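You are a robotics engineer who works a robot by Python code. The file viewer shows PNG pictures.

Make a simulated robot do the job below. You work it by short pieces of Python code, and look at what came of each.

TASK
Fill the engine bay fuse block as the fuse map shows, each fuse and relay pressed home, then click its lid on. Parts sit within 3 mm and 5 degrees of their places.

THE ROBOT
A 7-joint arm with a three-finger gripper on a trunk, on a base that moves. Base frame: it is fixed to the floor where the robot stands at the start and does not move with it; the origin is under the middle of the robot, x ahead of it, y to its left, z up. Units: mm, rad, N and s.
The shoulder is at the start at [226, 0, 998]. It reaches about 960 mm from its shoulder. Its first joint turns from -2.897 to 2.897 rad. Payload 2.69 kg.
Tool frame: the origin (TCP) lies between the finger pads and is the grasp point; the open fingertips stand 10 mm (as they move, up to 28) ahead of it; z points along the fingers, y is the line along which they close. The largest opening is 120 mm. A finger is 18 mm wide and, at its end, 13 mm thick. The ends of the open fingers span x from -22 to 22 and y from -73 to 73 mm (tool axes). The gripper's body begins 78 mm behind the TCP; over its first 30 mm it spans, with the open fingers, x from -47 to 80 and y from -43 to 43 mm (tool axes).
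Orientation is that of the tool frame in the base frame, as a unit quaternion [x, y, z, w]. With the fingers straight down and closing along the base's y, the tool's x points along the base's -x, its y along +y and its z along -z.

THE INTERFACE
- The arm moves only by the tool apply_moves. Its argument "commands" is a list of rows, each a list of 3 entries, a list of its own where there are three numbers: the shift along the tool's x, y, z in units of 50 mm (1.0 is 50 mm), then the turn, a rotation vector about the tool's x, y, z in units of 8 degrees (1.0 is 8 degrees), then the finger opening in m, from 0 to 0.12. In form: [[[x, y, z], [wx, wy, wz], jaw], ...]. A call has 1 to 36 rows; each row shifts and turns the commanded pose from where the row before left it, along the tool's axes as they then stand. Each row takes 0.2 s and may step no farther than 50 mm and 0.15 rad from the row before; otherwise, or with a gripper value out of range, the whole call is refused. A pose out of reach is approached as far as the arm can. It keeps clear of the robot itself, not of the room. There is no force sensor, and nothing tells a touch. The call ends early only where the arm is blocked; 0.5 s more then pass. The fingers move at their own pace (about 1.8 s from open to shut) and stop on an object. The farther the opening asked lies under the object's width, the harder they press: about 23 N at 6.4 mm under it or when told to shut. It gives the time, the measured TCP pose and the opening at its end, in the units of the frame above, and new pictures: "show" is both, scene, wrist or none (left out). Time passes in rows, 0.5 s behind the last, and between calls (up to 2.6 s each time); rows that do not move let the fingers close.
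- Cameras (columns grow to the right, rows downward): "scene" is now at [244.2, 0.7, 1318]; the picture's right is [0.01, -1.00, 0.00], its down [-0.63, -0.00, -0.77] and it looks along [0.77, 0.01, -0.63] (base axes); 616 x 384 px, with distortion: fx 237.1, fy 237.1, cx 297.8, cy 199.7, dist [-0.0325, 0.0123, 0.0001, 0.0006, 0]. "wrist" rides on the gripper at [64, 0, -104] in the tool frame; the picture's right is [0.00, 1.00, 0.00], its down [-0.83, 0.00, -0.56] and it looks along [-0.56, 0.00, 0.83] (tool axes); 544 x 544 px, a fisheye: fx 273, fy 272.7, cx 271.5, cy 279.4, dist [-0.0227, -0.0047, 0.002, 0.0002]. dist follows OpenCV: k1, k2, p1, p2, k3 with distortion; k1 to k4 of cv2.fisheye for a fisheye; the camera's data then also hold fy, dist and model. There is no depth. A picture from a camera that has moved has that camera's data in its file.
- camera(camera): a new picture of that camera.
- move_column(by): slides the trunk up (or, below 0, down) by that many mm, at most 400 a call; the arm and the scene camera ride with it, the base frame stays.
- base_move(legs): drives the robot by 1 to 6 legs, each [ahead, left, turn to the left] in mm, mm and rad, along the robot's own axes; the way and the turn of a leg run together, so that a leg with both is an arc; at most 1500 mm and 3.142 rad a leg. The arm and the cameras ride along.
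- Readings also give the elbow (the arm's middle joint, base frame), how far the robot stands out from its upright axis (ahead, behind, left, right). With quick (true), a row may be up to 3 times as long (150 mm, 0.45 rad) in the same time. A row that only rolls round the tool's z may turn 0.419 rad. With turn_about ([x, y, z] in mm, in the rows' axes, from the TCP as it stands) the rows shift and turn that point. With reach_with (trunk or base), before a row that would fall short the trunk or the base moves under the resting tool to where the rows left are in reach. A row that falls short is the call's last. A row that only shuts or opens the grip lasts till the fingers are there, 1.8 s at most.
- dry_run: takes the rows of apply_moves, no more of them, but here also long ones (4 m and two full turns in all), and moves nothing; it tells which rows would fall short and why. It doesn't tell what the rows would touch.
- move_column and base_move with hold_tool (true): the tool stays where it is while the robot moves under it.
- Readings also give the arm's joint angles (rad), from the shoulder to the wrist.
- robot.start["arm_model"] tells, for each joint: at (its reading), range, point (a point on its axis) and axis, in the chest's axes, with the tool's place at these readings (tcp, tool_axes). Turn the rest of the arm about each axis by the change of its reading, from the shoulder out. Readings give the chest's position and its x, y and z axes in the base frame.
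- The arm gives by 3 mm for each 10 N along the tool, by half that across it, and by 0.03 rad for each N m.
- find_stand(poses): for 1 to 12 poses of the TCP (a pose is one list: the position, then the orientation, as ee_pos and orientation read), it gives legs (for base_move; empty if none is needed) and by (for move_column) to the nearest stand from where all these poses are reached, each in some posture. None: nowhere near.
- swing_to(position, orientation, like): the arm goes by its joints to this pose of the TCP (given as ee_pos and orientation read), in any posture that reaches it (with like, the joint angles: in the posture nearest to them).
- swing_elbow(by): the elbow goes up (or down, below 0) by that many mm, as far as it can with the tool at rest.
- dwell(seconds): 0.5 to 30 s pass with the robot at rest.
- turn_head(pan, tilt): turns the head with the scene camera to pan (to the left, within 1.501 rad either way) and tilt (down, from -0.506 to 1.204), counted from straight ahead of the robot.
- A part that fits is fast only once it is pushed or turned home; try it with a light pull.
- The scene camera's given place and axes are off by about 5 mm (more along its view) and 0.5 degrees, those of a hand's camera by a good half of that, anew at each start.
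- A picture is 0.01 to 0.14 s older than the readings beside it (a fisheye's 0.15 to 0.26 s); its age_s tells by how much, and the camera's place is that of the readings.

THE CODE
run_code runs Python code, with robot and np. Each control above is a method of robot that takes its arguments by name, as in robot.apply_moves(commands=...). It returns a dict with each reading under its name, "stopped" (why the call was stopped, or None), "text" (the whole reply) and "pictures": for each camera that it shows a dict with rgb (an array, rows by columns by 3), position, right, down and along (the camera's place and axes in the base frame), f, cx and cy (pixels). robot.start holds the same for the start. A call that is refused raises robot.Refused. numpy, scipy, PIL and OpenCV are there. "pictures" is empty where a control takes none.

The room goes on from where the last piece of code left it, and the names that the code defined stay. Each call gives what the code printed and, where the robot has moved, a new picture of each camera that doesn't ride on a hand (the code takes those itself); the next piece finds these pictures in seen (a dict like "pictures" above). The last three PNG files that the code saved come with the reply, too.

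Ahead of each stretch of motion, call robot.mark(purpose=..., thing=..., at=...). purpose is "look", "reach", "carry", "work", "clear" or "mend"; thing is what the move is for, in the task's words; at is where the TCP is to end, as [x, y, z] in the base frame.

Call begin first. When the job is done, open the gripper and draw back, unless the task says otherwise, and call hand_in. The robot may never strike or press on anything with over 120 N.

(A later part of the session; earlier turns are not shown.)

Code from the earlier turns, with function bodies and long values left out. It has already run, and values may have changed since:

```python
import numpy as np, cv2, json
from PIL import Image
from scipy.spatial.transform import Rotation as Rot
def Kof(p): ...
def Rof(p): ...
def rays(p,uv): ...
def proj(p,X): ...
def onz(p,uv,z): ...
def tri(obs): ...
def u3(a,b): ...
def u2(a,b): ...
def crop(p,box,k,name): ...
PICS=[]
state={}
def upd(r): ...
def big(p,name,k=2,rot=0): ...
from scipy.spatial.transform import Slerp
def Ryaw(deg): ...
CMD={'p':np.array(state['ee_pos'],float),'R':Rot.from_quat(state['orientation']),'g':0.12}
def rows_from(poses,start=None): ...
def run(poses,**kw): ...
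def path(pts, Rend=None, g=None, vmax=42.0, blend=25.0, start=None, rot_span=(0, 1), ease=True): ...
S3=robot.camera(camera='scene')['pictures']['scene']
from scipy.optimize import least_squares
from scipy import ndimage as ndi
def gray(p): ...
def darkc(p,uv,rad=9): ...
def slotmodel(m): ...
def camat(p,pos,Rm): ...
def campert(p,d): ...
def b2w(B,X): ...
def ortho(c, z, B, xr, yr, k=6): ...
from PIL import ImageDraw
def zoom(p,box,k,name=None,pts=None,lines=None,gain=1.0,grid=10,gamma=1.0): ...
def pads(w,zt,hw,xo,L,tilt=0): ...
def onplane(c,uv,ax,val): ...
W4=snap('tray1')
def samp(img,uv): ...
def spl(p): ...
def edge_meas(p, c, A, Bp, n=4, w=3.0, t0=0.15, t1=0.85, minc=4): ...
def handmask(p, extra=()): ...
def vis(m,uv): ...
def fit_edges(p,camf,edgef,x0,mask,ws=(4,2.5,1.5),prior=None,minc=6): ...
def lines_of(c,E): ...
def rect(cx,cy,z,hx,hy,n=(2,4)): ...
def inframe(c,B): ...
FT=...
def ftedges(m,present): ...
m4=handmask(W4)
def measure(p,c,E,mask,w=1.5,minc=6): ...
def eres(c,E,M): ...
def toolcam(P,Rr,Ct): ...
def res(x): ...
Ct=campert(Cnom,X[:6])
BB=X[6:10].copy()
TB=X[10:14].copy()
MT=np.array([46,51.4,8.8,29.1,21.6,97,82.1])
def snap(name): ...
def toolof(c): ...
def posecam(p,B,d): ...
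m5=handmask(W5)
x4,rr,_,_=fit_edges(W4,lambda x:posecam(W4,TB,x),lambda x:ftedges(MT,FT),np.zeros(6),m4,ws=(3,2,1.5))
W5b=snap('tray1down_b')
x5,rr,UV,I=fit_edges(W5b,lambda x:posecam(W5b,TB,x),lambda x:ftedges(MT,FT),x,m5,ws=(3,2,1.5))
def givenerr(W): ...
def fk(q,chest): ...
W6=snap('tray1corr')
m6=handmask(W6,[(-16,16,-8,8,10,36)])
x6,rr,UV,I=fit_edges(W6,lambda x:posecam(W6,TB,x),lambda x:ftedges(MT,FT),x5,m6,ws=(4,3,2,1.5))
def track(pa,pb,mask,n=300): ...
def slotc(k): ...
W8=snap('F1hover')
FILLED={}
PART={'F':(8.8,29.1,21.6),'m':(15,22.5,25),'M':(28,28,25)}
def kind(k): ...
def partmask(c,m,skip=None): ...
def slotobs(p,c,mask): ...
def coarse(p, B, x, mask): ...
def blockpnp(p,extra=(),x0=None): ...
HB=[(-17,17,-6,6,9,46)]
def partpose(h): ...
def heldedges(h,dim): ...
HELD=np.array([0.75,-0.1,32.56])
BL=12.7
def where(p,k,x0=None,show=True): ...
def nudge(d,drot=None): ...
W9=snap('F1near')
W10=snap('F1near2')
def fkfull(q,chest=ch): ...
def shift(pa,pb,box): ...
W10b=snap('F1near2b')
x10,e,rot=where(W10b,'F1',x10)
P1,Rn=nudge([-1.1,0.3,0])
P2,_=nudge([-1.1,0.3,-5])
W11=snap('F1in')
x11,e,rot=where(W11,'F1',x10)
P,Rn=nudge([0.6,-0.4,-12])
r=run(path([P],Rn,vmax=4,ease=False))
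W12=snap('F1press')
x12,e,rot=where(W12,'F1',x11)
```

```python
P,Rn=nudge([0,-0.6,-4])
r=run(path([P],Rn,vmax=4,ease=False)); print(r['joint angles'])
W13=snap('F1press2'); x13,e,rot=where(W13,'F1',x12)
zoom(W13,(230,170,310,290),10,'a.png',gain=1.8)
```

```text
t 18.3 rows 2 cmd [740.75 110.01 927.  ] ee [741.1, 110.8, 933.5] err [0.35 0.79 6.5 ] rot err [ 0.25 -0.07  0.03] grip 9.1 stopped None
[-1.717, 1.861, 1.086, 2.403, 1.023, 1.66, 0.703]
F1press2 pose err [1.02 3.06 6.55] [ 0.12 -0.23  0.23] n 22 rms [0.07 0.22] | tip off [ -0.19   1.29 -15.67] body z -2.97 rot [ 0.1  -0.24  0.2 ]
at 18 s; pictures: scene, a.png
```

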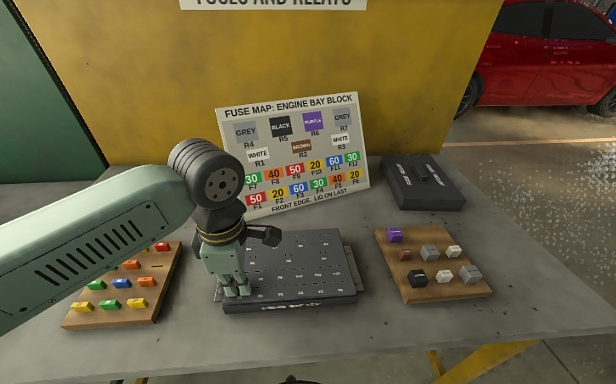

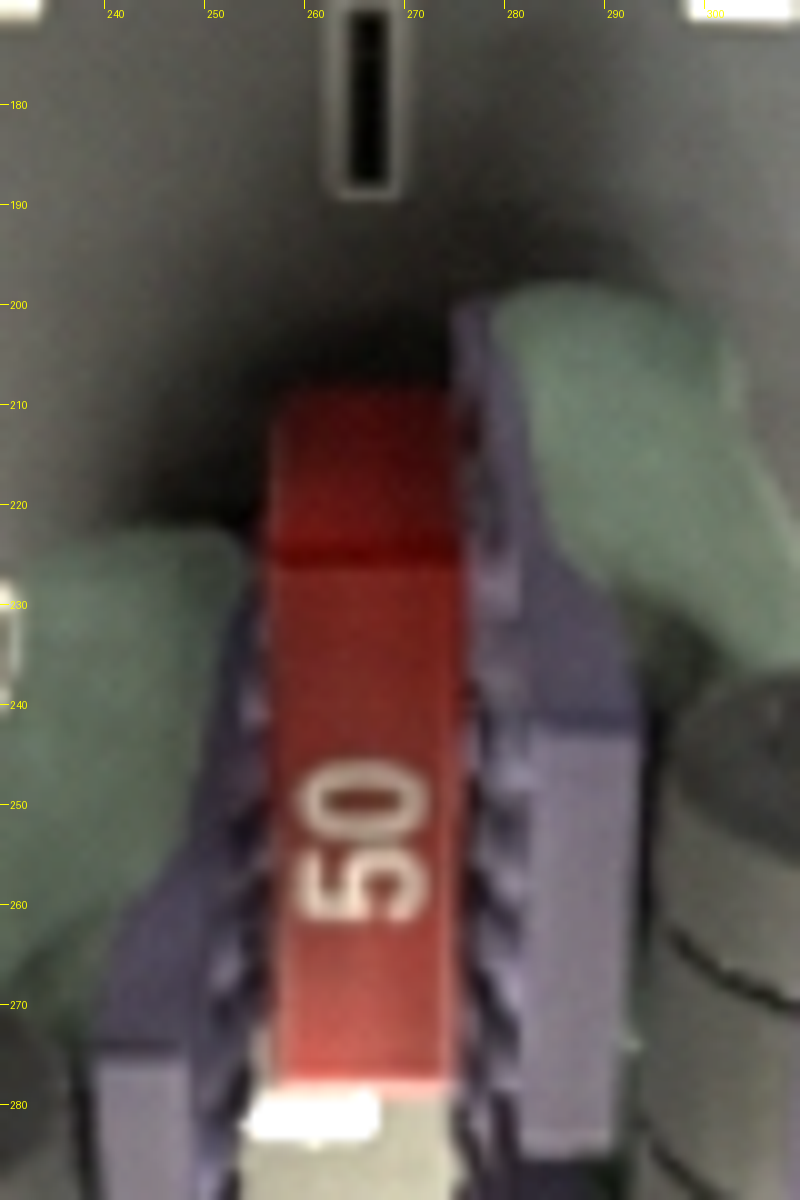

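```python
P,Rn=nudge([0,0,-3])
r=run(path([P],Rn,vmax=4,ease=False)); print(r['joint angles'])
W14=snap('F1press3'); x14,e,rot=where(W14,'F1',x13)
zoom(W14,(230,170,310,290),10,'a.png',gain=1.8)
x,rr,X3,UV=blockpnp(W14,HB,x14); print(np.c_[X3[:,:2],UV,rr])
```

```text
t 18.8 rows 1 cmd [740.75 110.01 924.  ] ee [741.1, 110.8, 933.4] err [0.35 0.79 9.4 ] rot err [ 0.26 -0.39  0.03] grip 9.1 stopped None
[-1.717, 1.861, 1.087, 2.405, 1.026, 1.66, 0.703]
F1press3 pose err [1.03 3.1  9.35] [ 0.1  -0.33  0.25] n 22 rms [0.08 0.22] | tip off [ -0.1    1.32 -15.87] body z -3.17 rot [ 0.07 -0.34  0.22]
[[-24.    86.75 197.44 220.49   0.1    0.2 ]
 [-24.   103.25 200.78 248.59   0.03  -0.21]
 [-60.    48.75 266.97 145.72  -0.27   0.54]
 [-60.    65.25 266.44 179.95  -0.    -0.63]
 [-24.    48.75 191.44 149.33   0.05  -0.03]
 [-24.    65.25 193.73 181.23   0.04   0.06]
 [-60.    10.75 267.52  70.28   0.04  -0.32]
 [-60.    27.25 267.14 102.53   0.01   0.02]
 [-24.    10.75 189.13  75.17   0.04   0.11]
 [-24.    27.25 189.58 106.59   0.06   0.38]
 [-60.   -10.75 268.27  30.6   -0.09  -0.11]
 [-24.   -10.75 189.76  36.62   0.04  -0.  ]
 [ 13.    70.   130.9  195.69  -0.04  -0.06]
 [ 13.    82.   134.47 215.86   0.03   0.08]
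 [ 13.    -6.   120.46  60.9    0.02   0.01]
 [ 13.     6.   120.48  81.32  -0.08  -0.  ]
 [ 50.08  78.95  84.22 216.29  -0.07   0.02]
 [ 50.08  95.05  90.43 239.75  -0.06   0.13]
 [ 64.12  20.95  52.94 130.2    0.05  -0.07]
 [ 64.12  37.05  55.95 155.13   0.01   0.01]
 [ 50.08  20.95  68.95 124.09   0.    -0.15]
 [ 50.08  37.05  71.73 150.15   0.01  -0.07]]
at 19 s; pictures: scene, a.png
```

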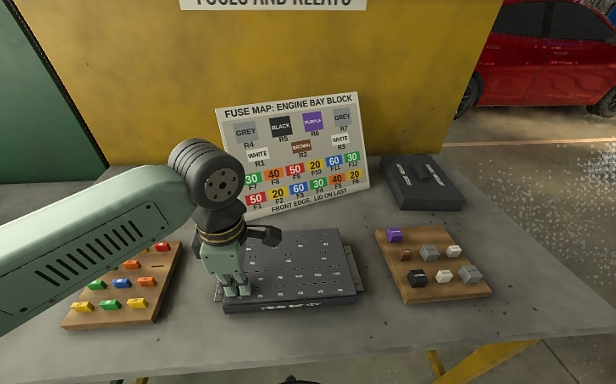

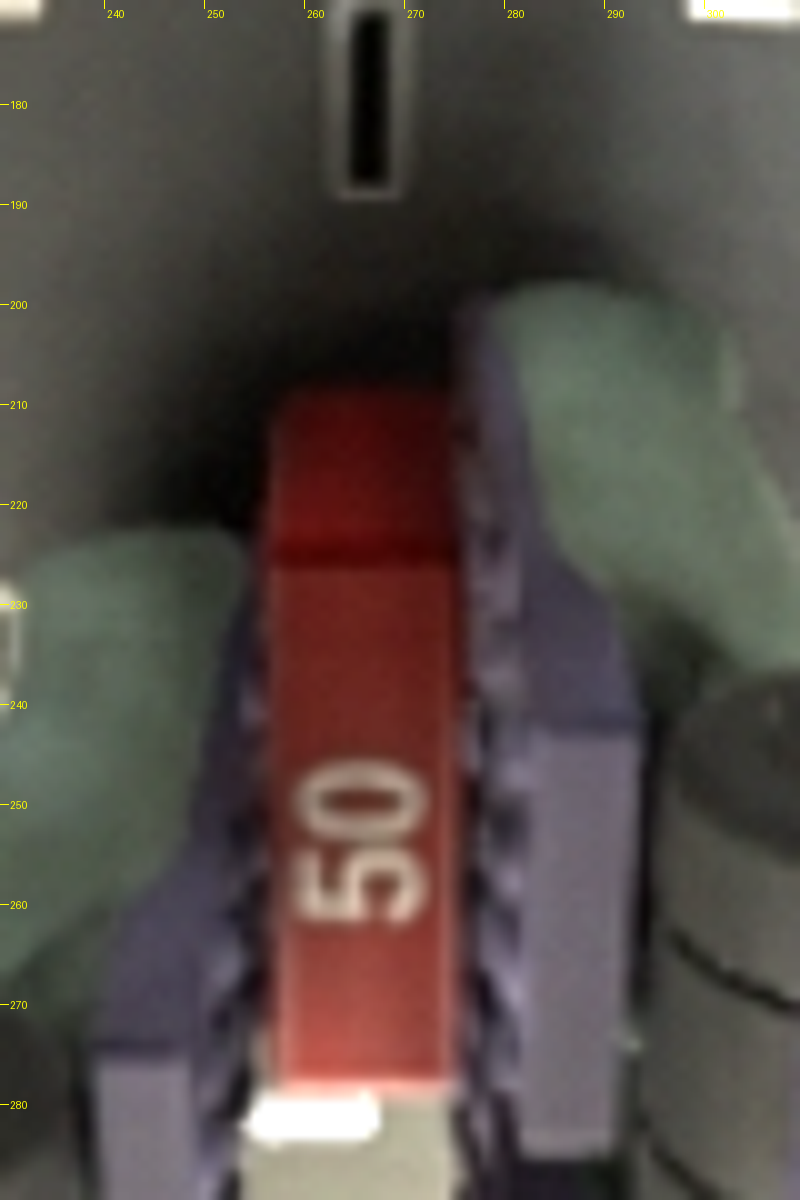

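```python
S6=robot.camera(camera='scene')['pictures']['scene']; print(S6['position'],[shift(S3,S6,b) for b in((385,225,500,305),(60,280,160,335))])
robot.mark(purpose='work',thing='light pull on the fuse in F1',at=[741,110.5,935.5])
P,Rn=nudge([0.3,0.5,11.5])
r=run(path([P],Rn,vmax=6,ease=False)); print(r['joint angles'])
W15=snap('F1pull'); x15,e,rot=where(W15,'F1',np.r_[x14[:2],0,x14[3:]])
zoom(W15,(230,170,310,290),10,'a.png',gain=1.8)
S7=robot.camera(camera='scene')['pictures']['scene']; print(S7['position'],[shift(S3,S7,b) for b in((385,225,500,305),(60,280,160,335))])
```

```text
[ 502.5    0.3 1320. ] [array([-0.69,  0.58], dtype=float32), array([1.51, 0.48], dtype=float32)]
t 19.4 rows 2 cmd [741.   110.54 935.5 ] ee [741.3, 110.8, 933.4] err [ 0.3   0.26 -2.1 ] rot err [ 0.24  0.09 -0.13] grip 9.1 stopped None
[-1.719, 1.861, 1.082, 2.402, 1.019, 1.665, 0.705]
F1pull pose err [ 0.87  2.58 -2.15] [ 0.16 -0.23  0.22] n 22 rms [0.11 0.26] | tip off [ -0.08   1.36 -15.87] body z -3.17 rot [ 0.14 -0.24  0.18]
[ 504.4    0.4 1318.7] [array([-0.23,  0.48], dtype=float32), array([0.66, 0.64], dtype=float32)]
at 19 s; pictures: scene, a.png
```

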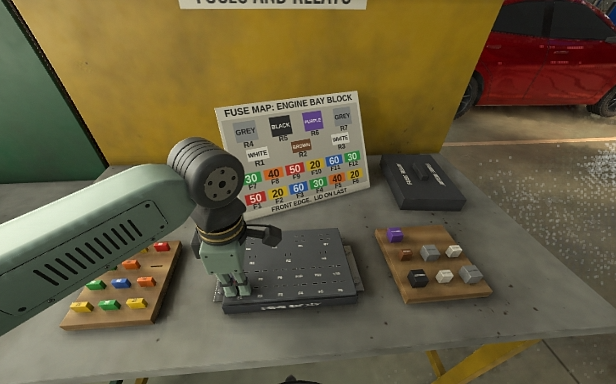

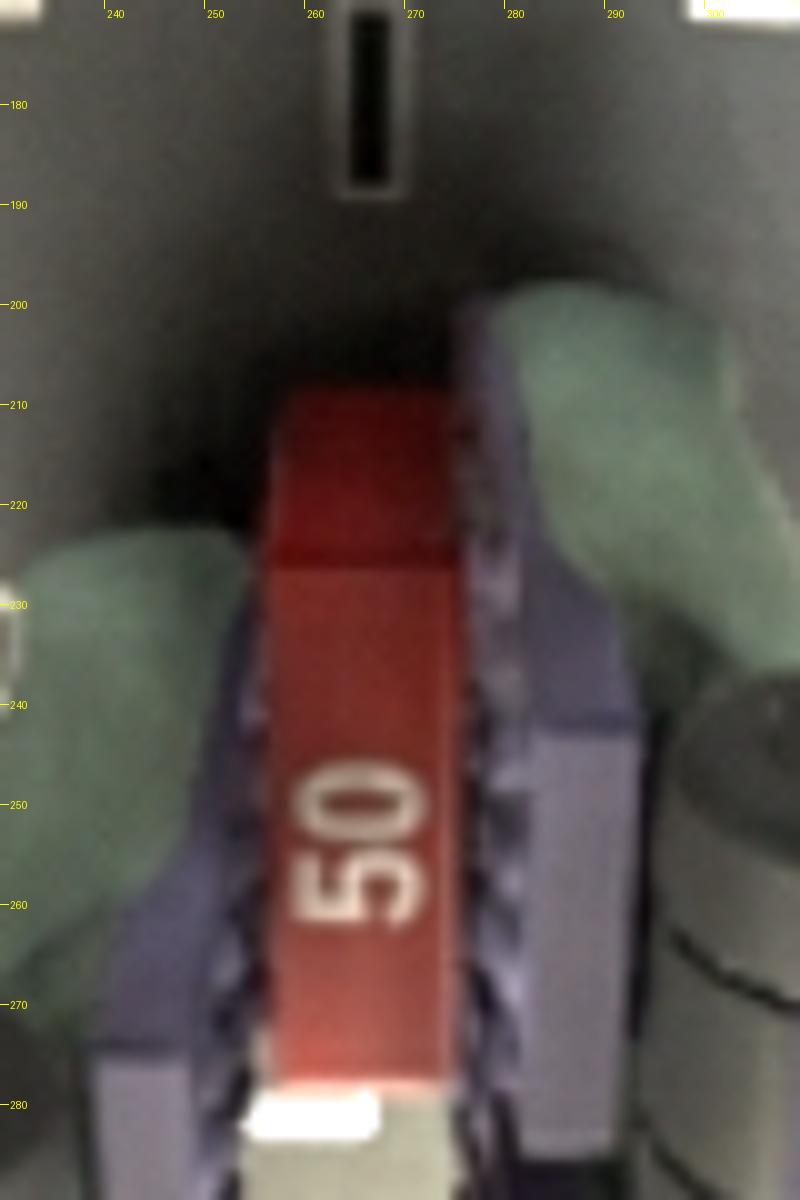

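```python
WS=[W4,W5b,W6]; xs=[x4,x5,x6]; ms=[m4,m5,m6]
MM=[measure(W,posecam(W,TB,xx),ftedges(MT,FT),mm) for W,xx,mm in zip(WS,xs,ms)]
for fix in ('px','py','all'):
    def mk(x):
        m=x[:7].copy()
        if fix in('px','all'): m[0]=45
        if fix in('py','all'): m[1]=50
        if fix=='all': m[5:]=95,80
        return m
    def res(x):
        E=ftedges(mk(x),FT)
        return np.concatenate([eres(posecam(W,TB,x[7+6*k:13+6*k]),E,MM[k]) for k,W in enumerate(WS)])
    f=least_squares(res,np.r_[MT,np.concatenate(xs)],loss='soft_l1',f_scale=.3)
    print(fix,mk(f.x),f.cost,np.median(np.abs(f.fun)))
    for k,W in enumerate(WS): print('   ',f.x[7+6*k:10+6*k],np.degrees(f.x[10+6*k:13+6*k]),toolof(posecam(W,TB,f.x[7+6*k:13+6*k]))[0])
```

```text
px [45.   50.28  8.46 28.38 21.23 94.83 80.22] 9.04598679337093 0.15728703891968437
    [-0.87  1.53 -4.29] [-0.01  0.03  0.2 ] [ 21.97 -53.96  81.3 ]
    [ 0.55  4.68 -2.64] [ 0.13 -0.09  0.1 ] [ 24.21 -46.36  31.95]
    [ 0.9   4.81 -4.9 ] [ 0.26 -0.17  0.15] [ 22.86 -48.26  29.69]
py [44.75 50.    8.42 28.22 21.11 94.3  79.78] 9.045986782113994 0.15728974738055684
    [-1.03  2.16 -5.31] [-0.01  0.03  0.2 ] [ 21.85 -53.31  80.28]
    [ 0.38  5.27 -3.38] [ 0.13 -0.09  0.1 ] [ 24.08 -45.76  31.21]
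    [ 0.73  5.41 -5.63] [ 0.26 -0.17  0.15] [ 22.74 -47.65  28.96]
all [45.   50.    8.46 28.28 21.52 95.   80.  ] 9.35002107705486 0.14967067503382248
    [-0.95  2.13 -3.94] [-0.35 -0.02  0.19] [ 21.94 -53.35  81.65]
    [ 0.52  4.97 -2.35] [-0.13 -0.12  0.09] [ 24.2  -46.08  32.24]
    [ 0.86  5.07 -4.6 ] [-0.02 -0.21  0.13] [ 22.85 -48.    29.98]
at 19 s; pictures: none, as the robot has not moved
```

```python
MT=np.array([45,50,8.46,28.3,21.5,95,80]); PART['F']=(8.5,28.3,21.5)
TB[:3]-=np.array([0.14,4.06,-3.6]); print(TB)
FILLED['F1']='r'; del FT[(2,0)]
def dense_path(P,blend):
    P=[np.array(q,float) for q in P]; D=[P[0]]
    for i in range(1,len(P)-1):
        a,b,c=P[i-1],P[i],P[i+1]; l1=np.linalg.norm(b-a); l2=np.linalg.norm(c-b)
        r1,r2=blend[i-1]; r1=min(r1,l1*.95 if i==1 else l1*.5); r2=min(r2,l2*.95 if i==len(P)-2 else l2*.5)
        A=b+(a-b)/l1*r1; B=b+(c-b)/l2*r2
        D+=[(1-t)**2*A+2*t*(1-t)*b+t*t*B for t in np.linspace(0,1,25)]
    D.append(P[-1]); D=np.array(D); sl=np.r_[0,np.cumsum(np.linalg.norm(np.diff(D,axis=0),axis=1))]
    ss=np.linspace(0,sl[-1],max(int(sl[-1]*2),10)); return np.stack([np.interp(ss,sl,D[:,j]) for j in range(3)],1),ss
def glide(pts,blend,Rend=None,g=None,start=None,vmax=46,acc=11,alat=20,rot_span=(0.15,0.85),g_at=0.0):
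    # rows of 0.2 s along a blended path; speeds in mm per row
    c=start or CMD; D,ss=dense_path([c['p']]+list(pts),blend); ds=ss[1]
    T=np.gradient(D,ds,axis=0); T=ndi.gaussian_filter1d(T,4,axis=0,mode='nearest'); kap=np.linalg.norm(np.gradient(T,ds,axis=0),axis=1)
    v=np.minimum(vmax,np.sqrt(alat/np.maximum(kap,1e-6))); v[0]=v[-1]=2.0
    for i in range(1,len(v)): v[i]=min(v[i],np.sqrt(v[i-1]**2+2*acc*ds))
    for i in range(len(v)-2,-1,-1): v[i]=min(v[i],np.sqrt(v[i+1]**2+2*acc*ds))
    t=np.r_[0,np.cumsum(ds/(0.5*(v[1:]+v[:-1])))]; Rend=c['R'] if Rend is None else Rend
    ang=(c['R'].inv()*Rend).magnitude(); n=int(np.ceil(t[-1]))
    while True:
        u=np.interp(np.arange(1,n+1)/n*t[-1],t,ss); ur=np.clip((np.arange(1,n+1)/n-rot_span[0])/(rot_span[1]-rot_span[0]),0,1)
        if ang*np.diff(np.r_[0,ur]).max()<=0.145: break
        n+=1
    sp=Slerp([0,1],Rot.concatenate([c['R'],Rend])); g=c['g'] if g is None else g
    return [(np.array([np.interp(x,ss,D[:,j]) for j in range(3)]),sp(y),g if x/ss[-1]>=g_at else c['g']) for x,y in zip(u,ur)]
def ftpos(ij,z=0): return np.array([(ij[0]-1.5)*MT[0],(ij[1]-1)*MT[1],z])
def edge_coarse(p,B,E,mask,x,rng=5):
    G=np.sqrt(sum(ndi.gaussian_gradient_magnitude(p['rgb'][...,k].astype(float),1.0)**2 for k in range(3)))
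    Q=np.concatenate([np.linspace(np.array(a,float),np.array(b,float),n+2)[1:-1] for a,b,n in E]); c=posecam(p,B,x)
    Q=Q[[vis(mask,u) for u in proj(c,Q)]]; best=(-1,)
    for dz in np.arange(-3,3.1,1.5):
      for dx in np.arange(-rng,rng+.1,1):
        for dy in np.arange(-rng,rng+.1,1):
            uv=proj(c,Q+[dx,dy,dz]); sc=np.sqrt(ndi.map_coordinates(G,[uv[:,1],uv[:,0]],order=1)).sum()
            if sc>best[0]: best=(sc,dx,dy,dz)
    x=x.copy(); x[:3]-=Rot.from_euler('z',B[3]).apply(best[1:]); return x
def traypnp(p,B,E,extra=(),x0=None,png=None):
    m=handmask(p,extra); x=edge_coarse(p,B,E,m,np.zeros(6) if x0 is None else x0,5 if x0 is None else 3)
    x,rr,UV,I=fit_edges(p,lambda x:posecam(p,B,x),lambda x:E,x,m,ws=(3,2,1.5),prior=lambda x:(x[3:]-np.radians([0,-.12,.15]))/0.003*.3)
    c=posecam(p,B,x); P,Rr=toolof(c)
    print(p['name'],'pose err',x[:3],np.degrees(x[3:]),'n',len(rr),'med',round(np.median(np.abs(rr)),2),'tool',P)
    if png: zoom(p,(60,100,490,400),3,png,pts=UV,lines=lines_of(c,E),grid=0)
    return x,P,Rr
RF=Ryaw(94.6); ZT=992
def go_pick(B,loc,name,g,Rg,grel=None,zt=ZT):
    tgt=b2w(B,loc); P0=CMD['p'].copy(); grel=g if grel is None else grel
    robot.mark(purpose='clear',thing='let go of the seated part',at=[float(v) for v in P0])
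    run([(P0,CMD['R'],grel)])
    robot.mark(purpose='reach',thing=name,at=[float(v) for v in tgt])
    return run(glide([[P0[0],P0[1],zt-15],[tgt[0],tgt[1],zt-25],tgt],[(20,35),(40,22)],Rg,g,g_at=0.2))
ps=glide([[741,110.5,977],[720,355,967],[720,355,911.5]],[(20,35),(40,22)],RF); print(np.array([q[0] for q in ps]))
ij=(0,1)
r=go_pick(TB,ftpos(ij,33.5),'green 30 A fuse for F7',0.022,RF); print(r['joint angles'])
W=snap('pickF7'); xt,Pt,Rt=traypnp(W,TB,ftedges(MT,FT),png='a.png'); print('off',Pt-ftpos(ij))
```

```text
[781.71 360.46 878.01   0.08]
[[741.   110.53 942.26]
 [741.   110.58 958.62]
 [740.18 120.07 972.06]
 [738.1  144.26 975.61]
 [735.15 178.62 974.21]
 [731.51 220.96 972.48]
 [727.81 264.09 970.72]
 [724.35 304.39 969.07]
 [721.71 335.05 965.93]
 [720.21 352.54 954.67]
 [720.   355.   934.78]
 [720.   355.   918.26]
 [720.   355.   911.5 ]]
t 20.2 rows 1 cmd [741.   110.54 935.5 ] ee [741.6, 109.2, 935.6] err [ 0.6  -1.34  0.1 ] rot err [-0.   -0.    0.03] grip 22.6 stopped None
t 23.2 rows 13 cmd [714.44 354.97 911.51] ee [714.8, 353.7, 910.3] err [ 0.36 -1.27 -1.21] rot err [-0.16 -0.01  0.18] grip 22.6 stopped None
[-2.037, 1.792, 1.309, 2.002, 1.257, 1.709, 1.471]
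pickF7 pose err [1.13 1.01 0.68] [ 0.11 -0.16  0.15] n 141 med 0.3 tool [-66.29   0.91  34.18]
off [ 1.21  0.91 34.18]
at 23 s; pictures: scene, a.png
```

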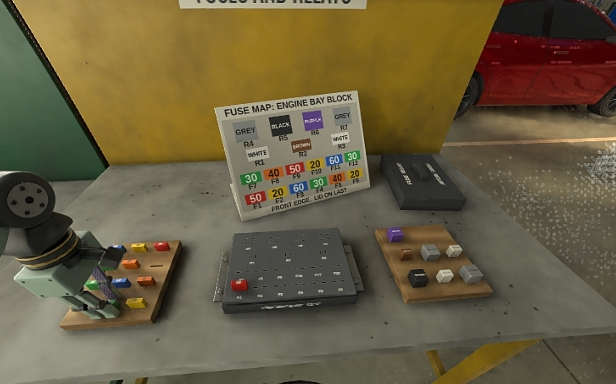

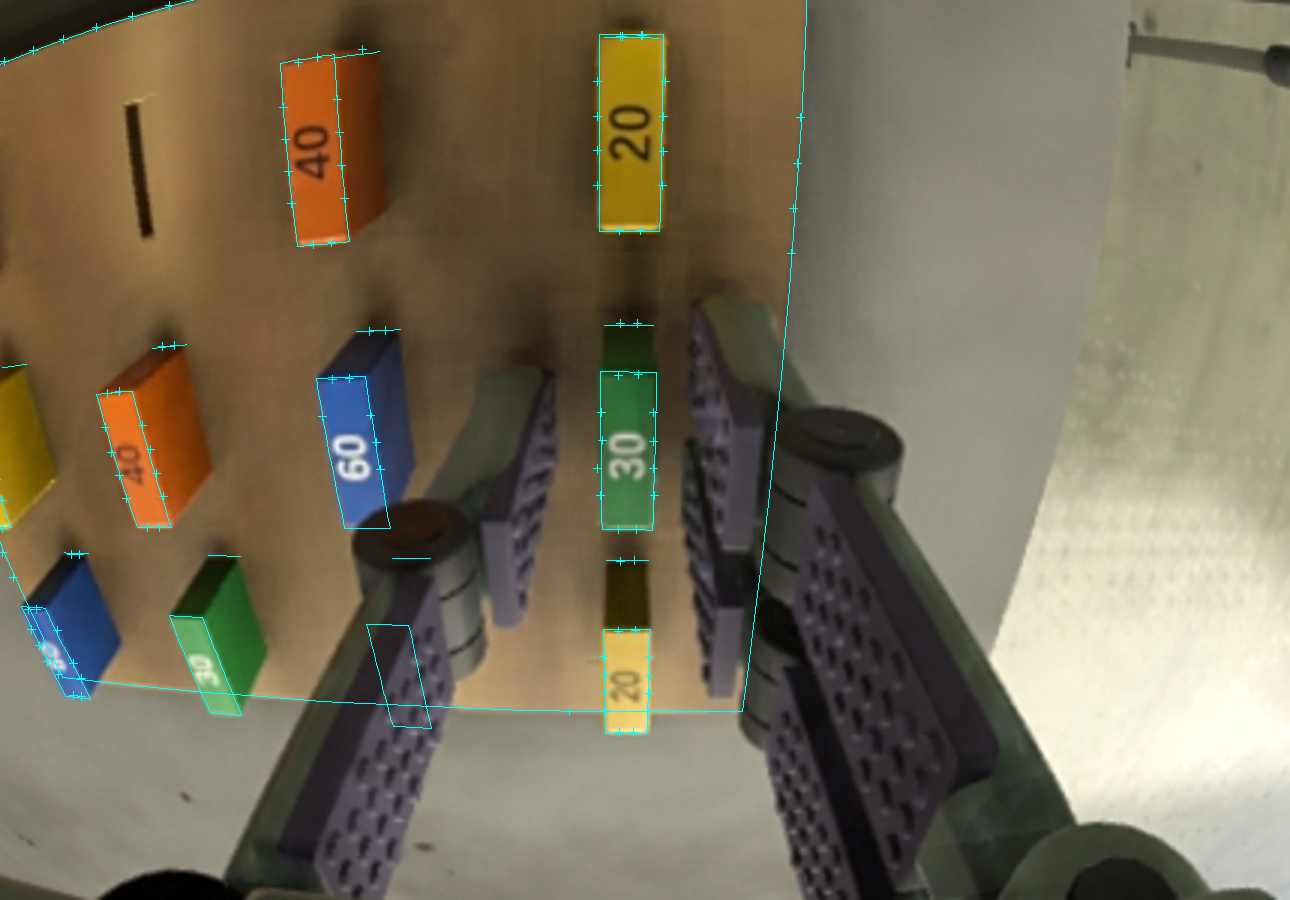

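```python
print('F1 bottom edge x',onplane(Ct,[(266.5,208.8)],2,29.5), 'far top',onplane(Ct,[(266,279.3)],2,29.5-21.5))
def grip_here(B,E,loc,name,xt,dim,corr=True,tolx=1.3,toly=2.5):
    c=posecam(PICS[-1],B,xt); off=toolof(c)[0]-loc; P=CMD['p'].copy(); rows=[]
    if corr and (abs(off[0])>tolx or abs(off[1])>toly):
        P=P-Rot.from_euler('z',B[3]).apply([off[0],off[1],0]); rows.append((P,CMD['R'],dim[0]/1000+0.008))
    r=run(rows+[(P,CMD['R'],0.0)])
    W=snap(name); x,Pt,Rt=traypnp(W,B,E,[(-dim[1]/2-3,dim[1]/2+3,-dim[0]/2-2,dim[0]/2+2,8,37)],xt)
    h=Rt.inv().apply(loc-Pt); print('held by tray',h); return h
def heldcheck(p,h,dim,png=None):
    hh=np.r_[h[0],-0.1,h[2],0,0,0]; E=heldedges(hh,dim); out={}
    for nm,i in(('near bottom',0),('near top',1),('far top',2)):
        m=edge_meas(p,Ct,E[i][0],E[i][1],3,3.0,.25,.75,minc=3)
        if m:
            X=onplane(Ct,[q[1] for q in m],2,E[i][0][2]); out[nm]=round(float(np.median(X[:,0])-np.sign(E[i][0][0]-h[0])*dim[1]/2),2)
    for nm,i in(('left',3),('right',4)):
        m=edge_meas(p,Ct,E[i][0],E[i][1],5,2.5,.25,.9,minc=3)
        if m:
            X=onplane(Ct,[q[1] for q in m],2,E[i][0][2]); out[nm]=round(float(np.median(X[:,1])),2)
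    print('centre x by edges / side y:',out)
    if png: zoom(p,(215,165,320,295),8,png,gain=1.7,lines=lines_of(Ct,E[:3]))
    return out
for Wq in (W8,W9,W10): heldcheck(Wq,[2.05,0,29.5],PART['F'])
BIAS=np.array([1.0,1.2,2.5])   # the usual landing error over the block
def carry(k,name,gap=5,zt=ZT,Rg=None):
    Rg=Rg or RF; Rb=Rot.from_euler('z',BB[3])
    tgt=b2w(BB,slotc(k)+[0,0,gap+BL])-Rg.apply(HELD)-BIAS; P0=CMD['p'].copy()
    robot.mark(purpose='carry',thing=name+' to '+k,at=[float(v) for v in tgt-[0,0,gap+BL]])
    return run(glide([[P0[0],P0[1],zt],[tgt[0],tgt[1],zt+3],tgt],[(42,40),(35,20)],Rg))
del FT[ij]
h=grip_here(TB,ftedges(MT,FT),ftpos(ij),'gripF7',xt,PART['F'])
HELD=np.array([h[0],-0.1,h[2]]); BL=12.5
r=carry('F7','green 30 A fuse'); print(r['joint angles'])
W=snap('F7hover'); heldcheck(W,HELD,PART['F'],'a.png'); xb,e,rot=where(W,'F7',np.r_[BIAS,0,0,0])
```

```text
F1 bottom edge x [[16.34 -0.11 29.5 ]] far top [[-11.87  -0.14   8.  ]]
centre x by edges / side y: {'near bottom': 2.24, 'near top': 1.54, 'far top': 3.41, 'left': 4.1, 'right': -4.45}
centre x by edges / side y: {'near bottom': 2.27, 'near top': 1.52, 'far top': 3.42, 'left': 4.09, 'right': -4.45}
centre x by edges / side y: {'near bottom': 2.39, 'near top': 1.49, 'far top': 3.43, 'left': 4.1, 'right': -4.4}
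t 24.2 rows 1 cmd [714.44 354.97 911.51] ee [714.8, 353.8, 911.4] err [ 0.36 -1.17 -0.11] rot err [-0.   -0.    0.18] grip 9.2 stopped None
gripF7 pose err [ 0.86  1.24 -1.13] [ 0.02 -0.25  0.16] n 125 med 0.29 tool [-66.54   1.17  32.37]
held by tray [ 1.17  1.1  32.37]
t 27.2 rows 13 cmd [777.09 114.11 951.33] ee [777.4, 113.5, 951.3] err [ 0.31 -0.61 -0.03] rot err [-0.   -0.    0.18] grip 9.2 stopped None
[-1.63, 1.902, 1.11, 2.278, 1.019, 1.679, 0.73]
centre x by edges / side y: {'near bottom': 1.26, 'near top': 0.5, 'far top': 2.27, 'left': 4.74, 'right': -4.66}
F7hover pose err [0.59 1.09 2.52] [-0.08 -0.09  0.36] n 25 rms [0.06 0.14] | tip off [-0.34 -0.15  5.02] body z 17.52 rot [-0.09 -0.09  0.18]
at 27 s; pictures: scene, a.png
```

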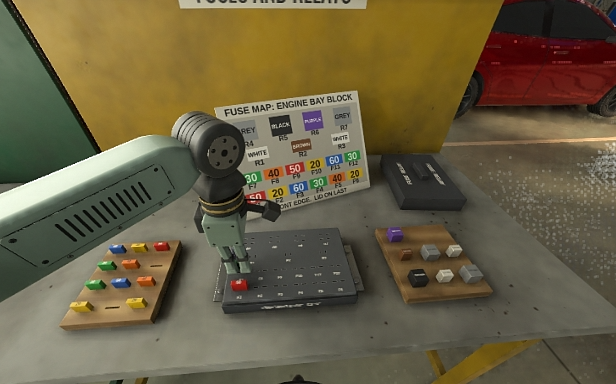

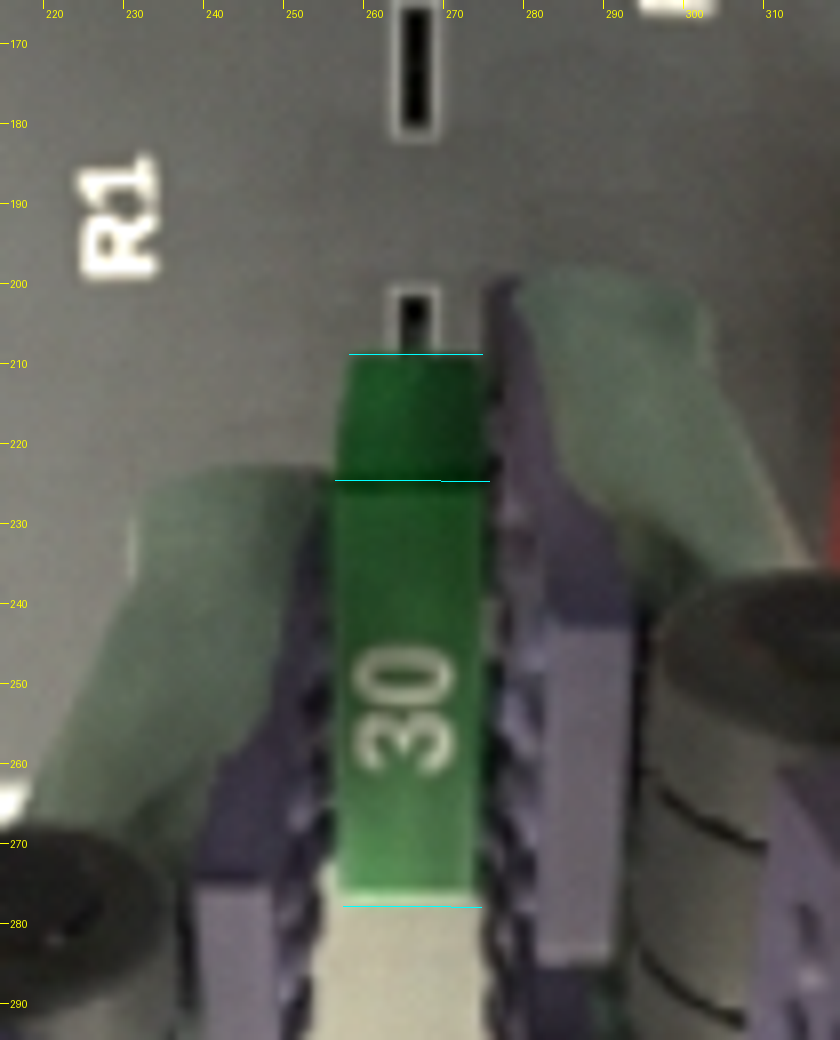

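```python
def feed(k,e,xb,depth=6.0,rot=None):
    # first row takes the sideways correction and part of the gap, the rest goes straight down
    P1,Rn=nudge([-e[0],-e[1],-max(e[2]-2,0)],rot); P2,_=nudge([-e[0],-e[1],-(e[2]+depth)])
    r=run([(P1,Rn,0.0),((P1+P2)/2,Rn,0.0),(P2,Rn,0.0)])
    W=snap(k+'in'); return where(W,k,xb)
xb,e,rot=feed('F7',e,xb); heldcheck(PICS[-1],HELD,PART['F'],'a.png')
```

```text
t 28.1 rows 3 cmd [777.42 114.29 940.31] ee [777.9, 114.0, 942.7] err [ 0.48 -0.29  2.39] rot err [-0.16 -0.01  0.18] grip 9.2 stopped None
F7in pose err [0.53 1.1  3.98] [-0.07 -0.06  0.34] n 23 rms [0.07 0.15] | tip off [-0.09  0.03 -4.54] body z 7.96 rot [-0.07 -0.05  0.16]
centre x by edges / side y: {'near bottom': 2.43, 'near top': 0.54, 'far top': 2.29, 'left': 4.15, 'right': -4.49}
at 28 s; pictures: scene, a.png
```

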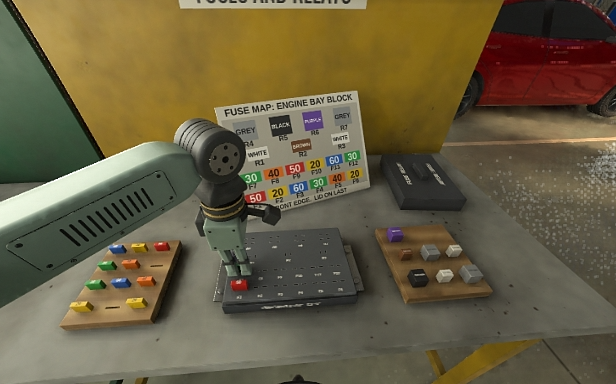

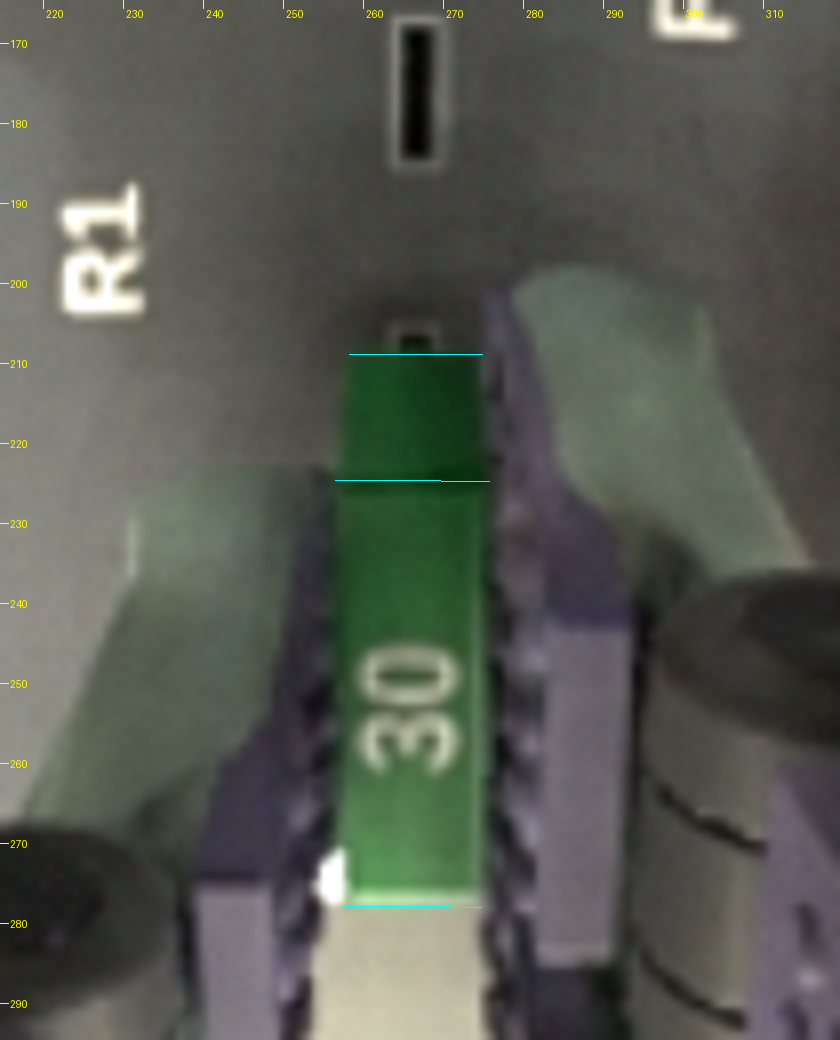

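```python
def press(k,xb,over=9.5,pull=2.0):
    zs=BB[2]+HELD[2]; P=CMD['p'].copy(); P[2]=zs-over
    robot.mark(purpose='work',thing='press '+k+' home',at=[float(P[0]),float(P[1]),float(zs)])
    r=run(path([P],CMD['R'],vmax=6,ease=False)+[(P,CMD['R'],0.0)])
    W=snap(k+'press'); x=xb.copy(); x[2]=over; x1,e1,_=where(W,k,x); z1=e1[2]+BL
    if z1>1.5: print('NOT SEATED'); return False
    P=P.copy(); P[2]=r['ee_pos'][2]+pull
    robot.mark(purpose='work',thing='light pull on '+k,at=[float(v) for v in P])
    r=run(path([P],CMD['R'],vmax=6,ease=False))
    W=snap(k+'pull'); x[2]=-pull; x2,e2,_=where(W,k,x); print('rise in the pull',round(e2[2]-e1[2],2))
    return abs(e2[2]-e1[2])<0.6
ok=press('F7',xb); print(ok); heldcheck(PICS[-1],HELD,PART['F'],'a.png')
```

```text
t 29.0 rows 4 cmd [777.42 114.29 926.83] ee [777.4, 111.9, 936.8] err [-0.02 -2.39  9.97] rot err [ 0.01 -0.32  0.18] grip 9.2 stopped None
F7press pose err [0.39 0.97 9.13] [-0.03 -0.28  0.37] n 22 rms [0.06 0.18] | tip off [ -0.07  -0.07 -12.87] body z -0.37 rot [-0.06 -0.28  0.18]
t 29.7 rows 2 cmd [777.42 114.29 938.8 ] ee [777.6, 111.9, 936.9] err [ 0.18 -2.39 -1.9 ] rot err [-0.01  0.16  0.02] grip 9.2 stopped None
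F7pull pose err [ 0.39  0.96 -2.9 ] [-0.04 -0.26  0.38] n 22 rms [0.06 0.18] | tip off [ -0.08  -0.08 -12.92] body z -0.42 rot [-0.06 -0.26  0.2 ]
rise in the pull -0.05
True
centre x by edges / side y: {'near bottom': 1.4, 'near top': 0.53, 'far top': 0.75, 'left': 4.14, 'right': -4.57}
at 30 s; pictures: scene, a.png
```

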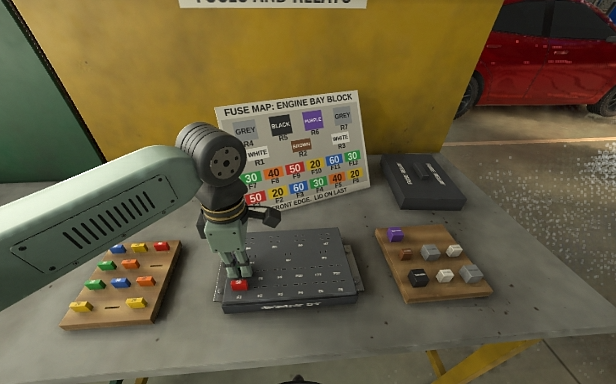

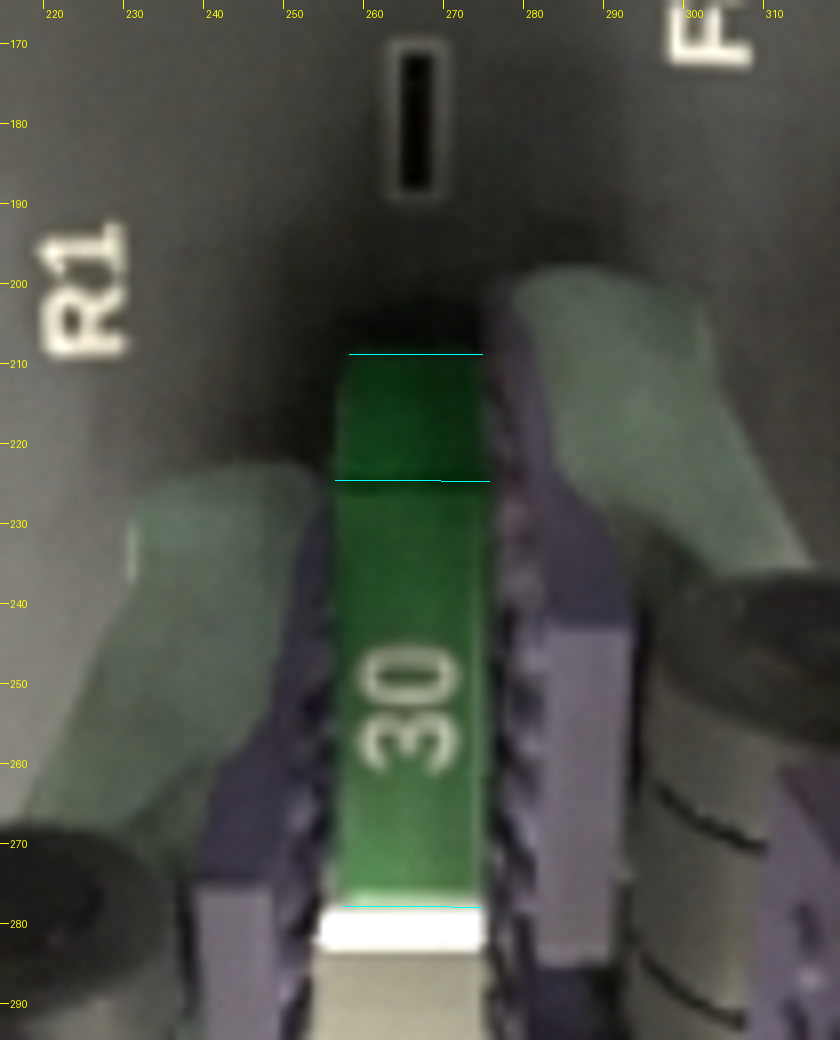

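```python
COL={'y':'yellow 20 A fuse','g':'green 30 A fuse','o':'orange 40 A fuse','r':'red 50 A fuse','b':'blue 60 A fuse'}
MAP={'F1':'r','F2':'y','F3':'b','F4':'g','F5':'o','F6':'y','F7':'g','F8':'o','F9':'r','F10':'y','F11':'b','F12':'g'}
FILLED['F7']='g'
def sheet(ps,name,box=(196,150,340,310),k=3,gain=1.5):
    ims=[zoom(p,box,k,gain=gain,grid=0) for p in ps]; im=Image.new('RGB',(sum(i.width for i in ims),ims[0].height))
    for n,i in enumerate(ims): im.paste(i,(n*i.width,0)); ImageDraw.Draw(im).text((n*i.width+4,4),ps[n]['name'],fill=(255,255,0))
    im.save(name)
def seat(k,xb,e):
    global last
    if abs(e[0])>2.0 or abs(e[1])>2.5:
        P,Rn=nudge([-e[0],-e[1],-max(e[2]-3.5,0)]); run([(P,Rn,0.0)]); xb,e,rot=where(snap(k+'hover2'),k,xb)
    xb,e,rot=feed(k,e,xb); last=(xb,e)
    if e[2]>-2.5 or abs(e[0])>1.0 or abs(e[1])>1.5: print('NOT ENTERED?'); return False
    return press(k,xb)
def do_fuse(k,ij):
    global HELD,last
    assert FT[ij]==MAP[k]; nm=COL[MAP[k]]; n0=len(PICS)
    go_pick(TB,ftpos(ij,33.5)-[0.8,0.5,0],nm+' for '+k,0.022,RF)
    xt,Pt,Rt=traypnp(snap('pick'+k),TB,ftedges(MT,FT),png='t.png'); off=Pt-ftpos(ij); print('off',off)
    if abs(off[0])>4 or abs(off[1])>5 or not 30<off[2]<38: print('STOP'); return False
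    del FT[ij]
    h=grip_here(TB,ftedges(MT,FT),ftpos(ij),'grip'+k,xt,PART['F'])
    if not 8<state['grip_width']<10.5: print('STOP grip'); return False
    HELD=np.array([h[0],-0.1,h[2]])
    carry(k,nm); W=snap(k+'hover'); hc=heldcheck(W,HELD,PART['F']); xb,e,rot=where(W,k,np.r_[BIAS,0,0,0]); last=(xb,e)
    if abs(hc.get('near bottom',99)-HELD[0])>0.9 or e[2]<1: print('STOP held'); sheet(PICS[n0:],'a.png'); return False
    ok=seat(k,xb,e); sheet(PICS[n0+1:],'a.png',k=2 if len(PICS)-n0>6 else 2)
    if ok: FILLED[k]=MAP[k]
    return ok
print(do_fuse('F2',(0,0)))
```

```text
t 30.4 rows 1 cmd [777.42 114.29 938.8 ] ee [776.8, 112.8, 938.4] err [-0.62 -1.49 -0.4 ] rot err [-0.01  0.16  0.02] grip 22.5 stopped None
t 33.1 rows 12 cmd [717.75 304.58 911.51] ee [717.9, 303.9, 910.8] err [ 0.15 -0.68 -0.71] rot err [0.07 0.25 0.02] grip 22.5 stopped None
pickF2 pose err [0.37 1.48 3.64] [-0.08  0.08  0.17] n 92 med 0.25 tool [-67.81 -49.06  37.14]
off [-0.31  0.94 37.14]
t 33.9 rows 1 cmd [717.75 304.58 911.51] ee [717.6, 303.5, 911.1] err [-0.15 -1.08 -0.41] rot err [-0.01  0.16  0.02] grip 9.0 stopped None
gripF2 pose err [ 0.33  1.01 -0.87] [-0.05 -0.05  0.2 ] n 73 med 0.24 tool [-67.89 -49.52  32.63]
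held by tray [ 0.45 -0.37 32.63]
t 36.9 rows 13 cmd [744.45  72.53 951.59] ee [744.1, 73.0, 951.6] err [-0.35  0.47  0.01] rot err [0.07 0.25 0.18] grip 9.0 stopped None
centre x by edges / side y: {'near bottom': 0.42, 'near top': -0.34, 'far top': 1.4, 'left': 4.18, 'right': -4.5}
F2hover pose err [1.01 1.59 3.85] [-0.04  0.18  0.35] n 29 rms [0.08 0.16] | tip off [-0.1   0.36  6.35] body z 18.85 rot [-0.02  0.18  0.17]
t 37.8 rows 3 cmd [744.58  72.18 939.23] ee [744.8, 71.3, 942.5] err [ 0.22 -0.88  3.27] rot err [0.08 0.08 0.02] grip 9.0 stopped None
F2in pose err [0.71 1.37 3.27] [-0.    0.04  0.38] n 24 rms [0.27 0.28] | tip off [-0.2  -0.17 -6.58] body z 5.92 rot [0.   0.04 0.19]
t 38.7 rows 4 cmd [744.58  72.18 927.09] ee [745.3, 71.5, 936.1] err [ 0.72 -0.68  9.01] rot err [-0.08 -0.08  0.02] grip 9.0 stopped None
F2press pose err [0.7  1.47 8.73] [-0.13 -0.14  0.36] n 21 rms [0.06 0.21] | tip off [ -0.08  -0.18 -13.27] body z -0.77 rot [-0.14 -0.13  0.18]
t 39.4 rows 2 cmd [744.58  72.18 938.1 ] ee [745.5, 71.5, 936.2] err [ 0.92 -0.68 -1.9 ] rot err [-0.09  0.24  0.02] grip 9.0 stopped None
F2pull pose err [ 0.76  1.48 -2.29] [-0.14 -0.05  0.33] n 21 rms [0.06 0.2 ] | tip off [ -0.08  -0.18 -13.27] body z -0.77 rot [-0.14 -0.04  0.15]
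rise in the pull -0.0
True
at 39 s; pictures: scene, t.png, a.png
```

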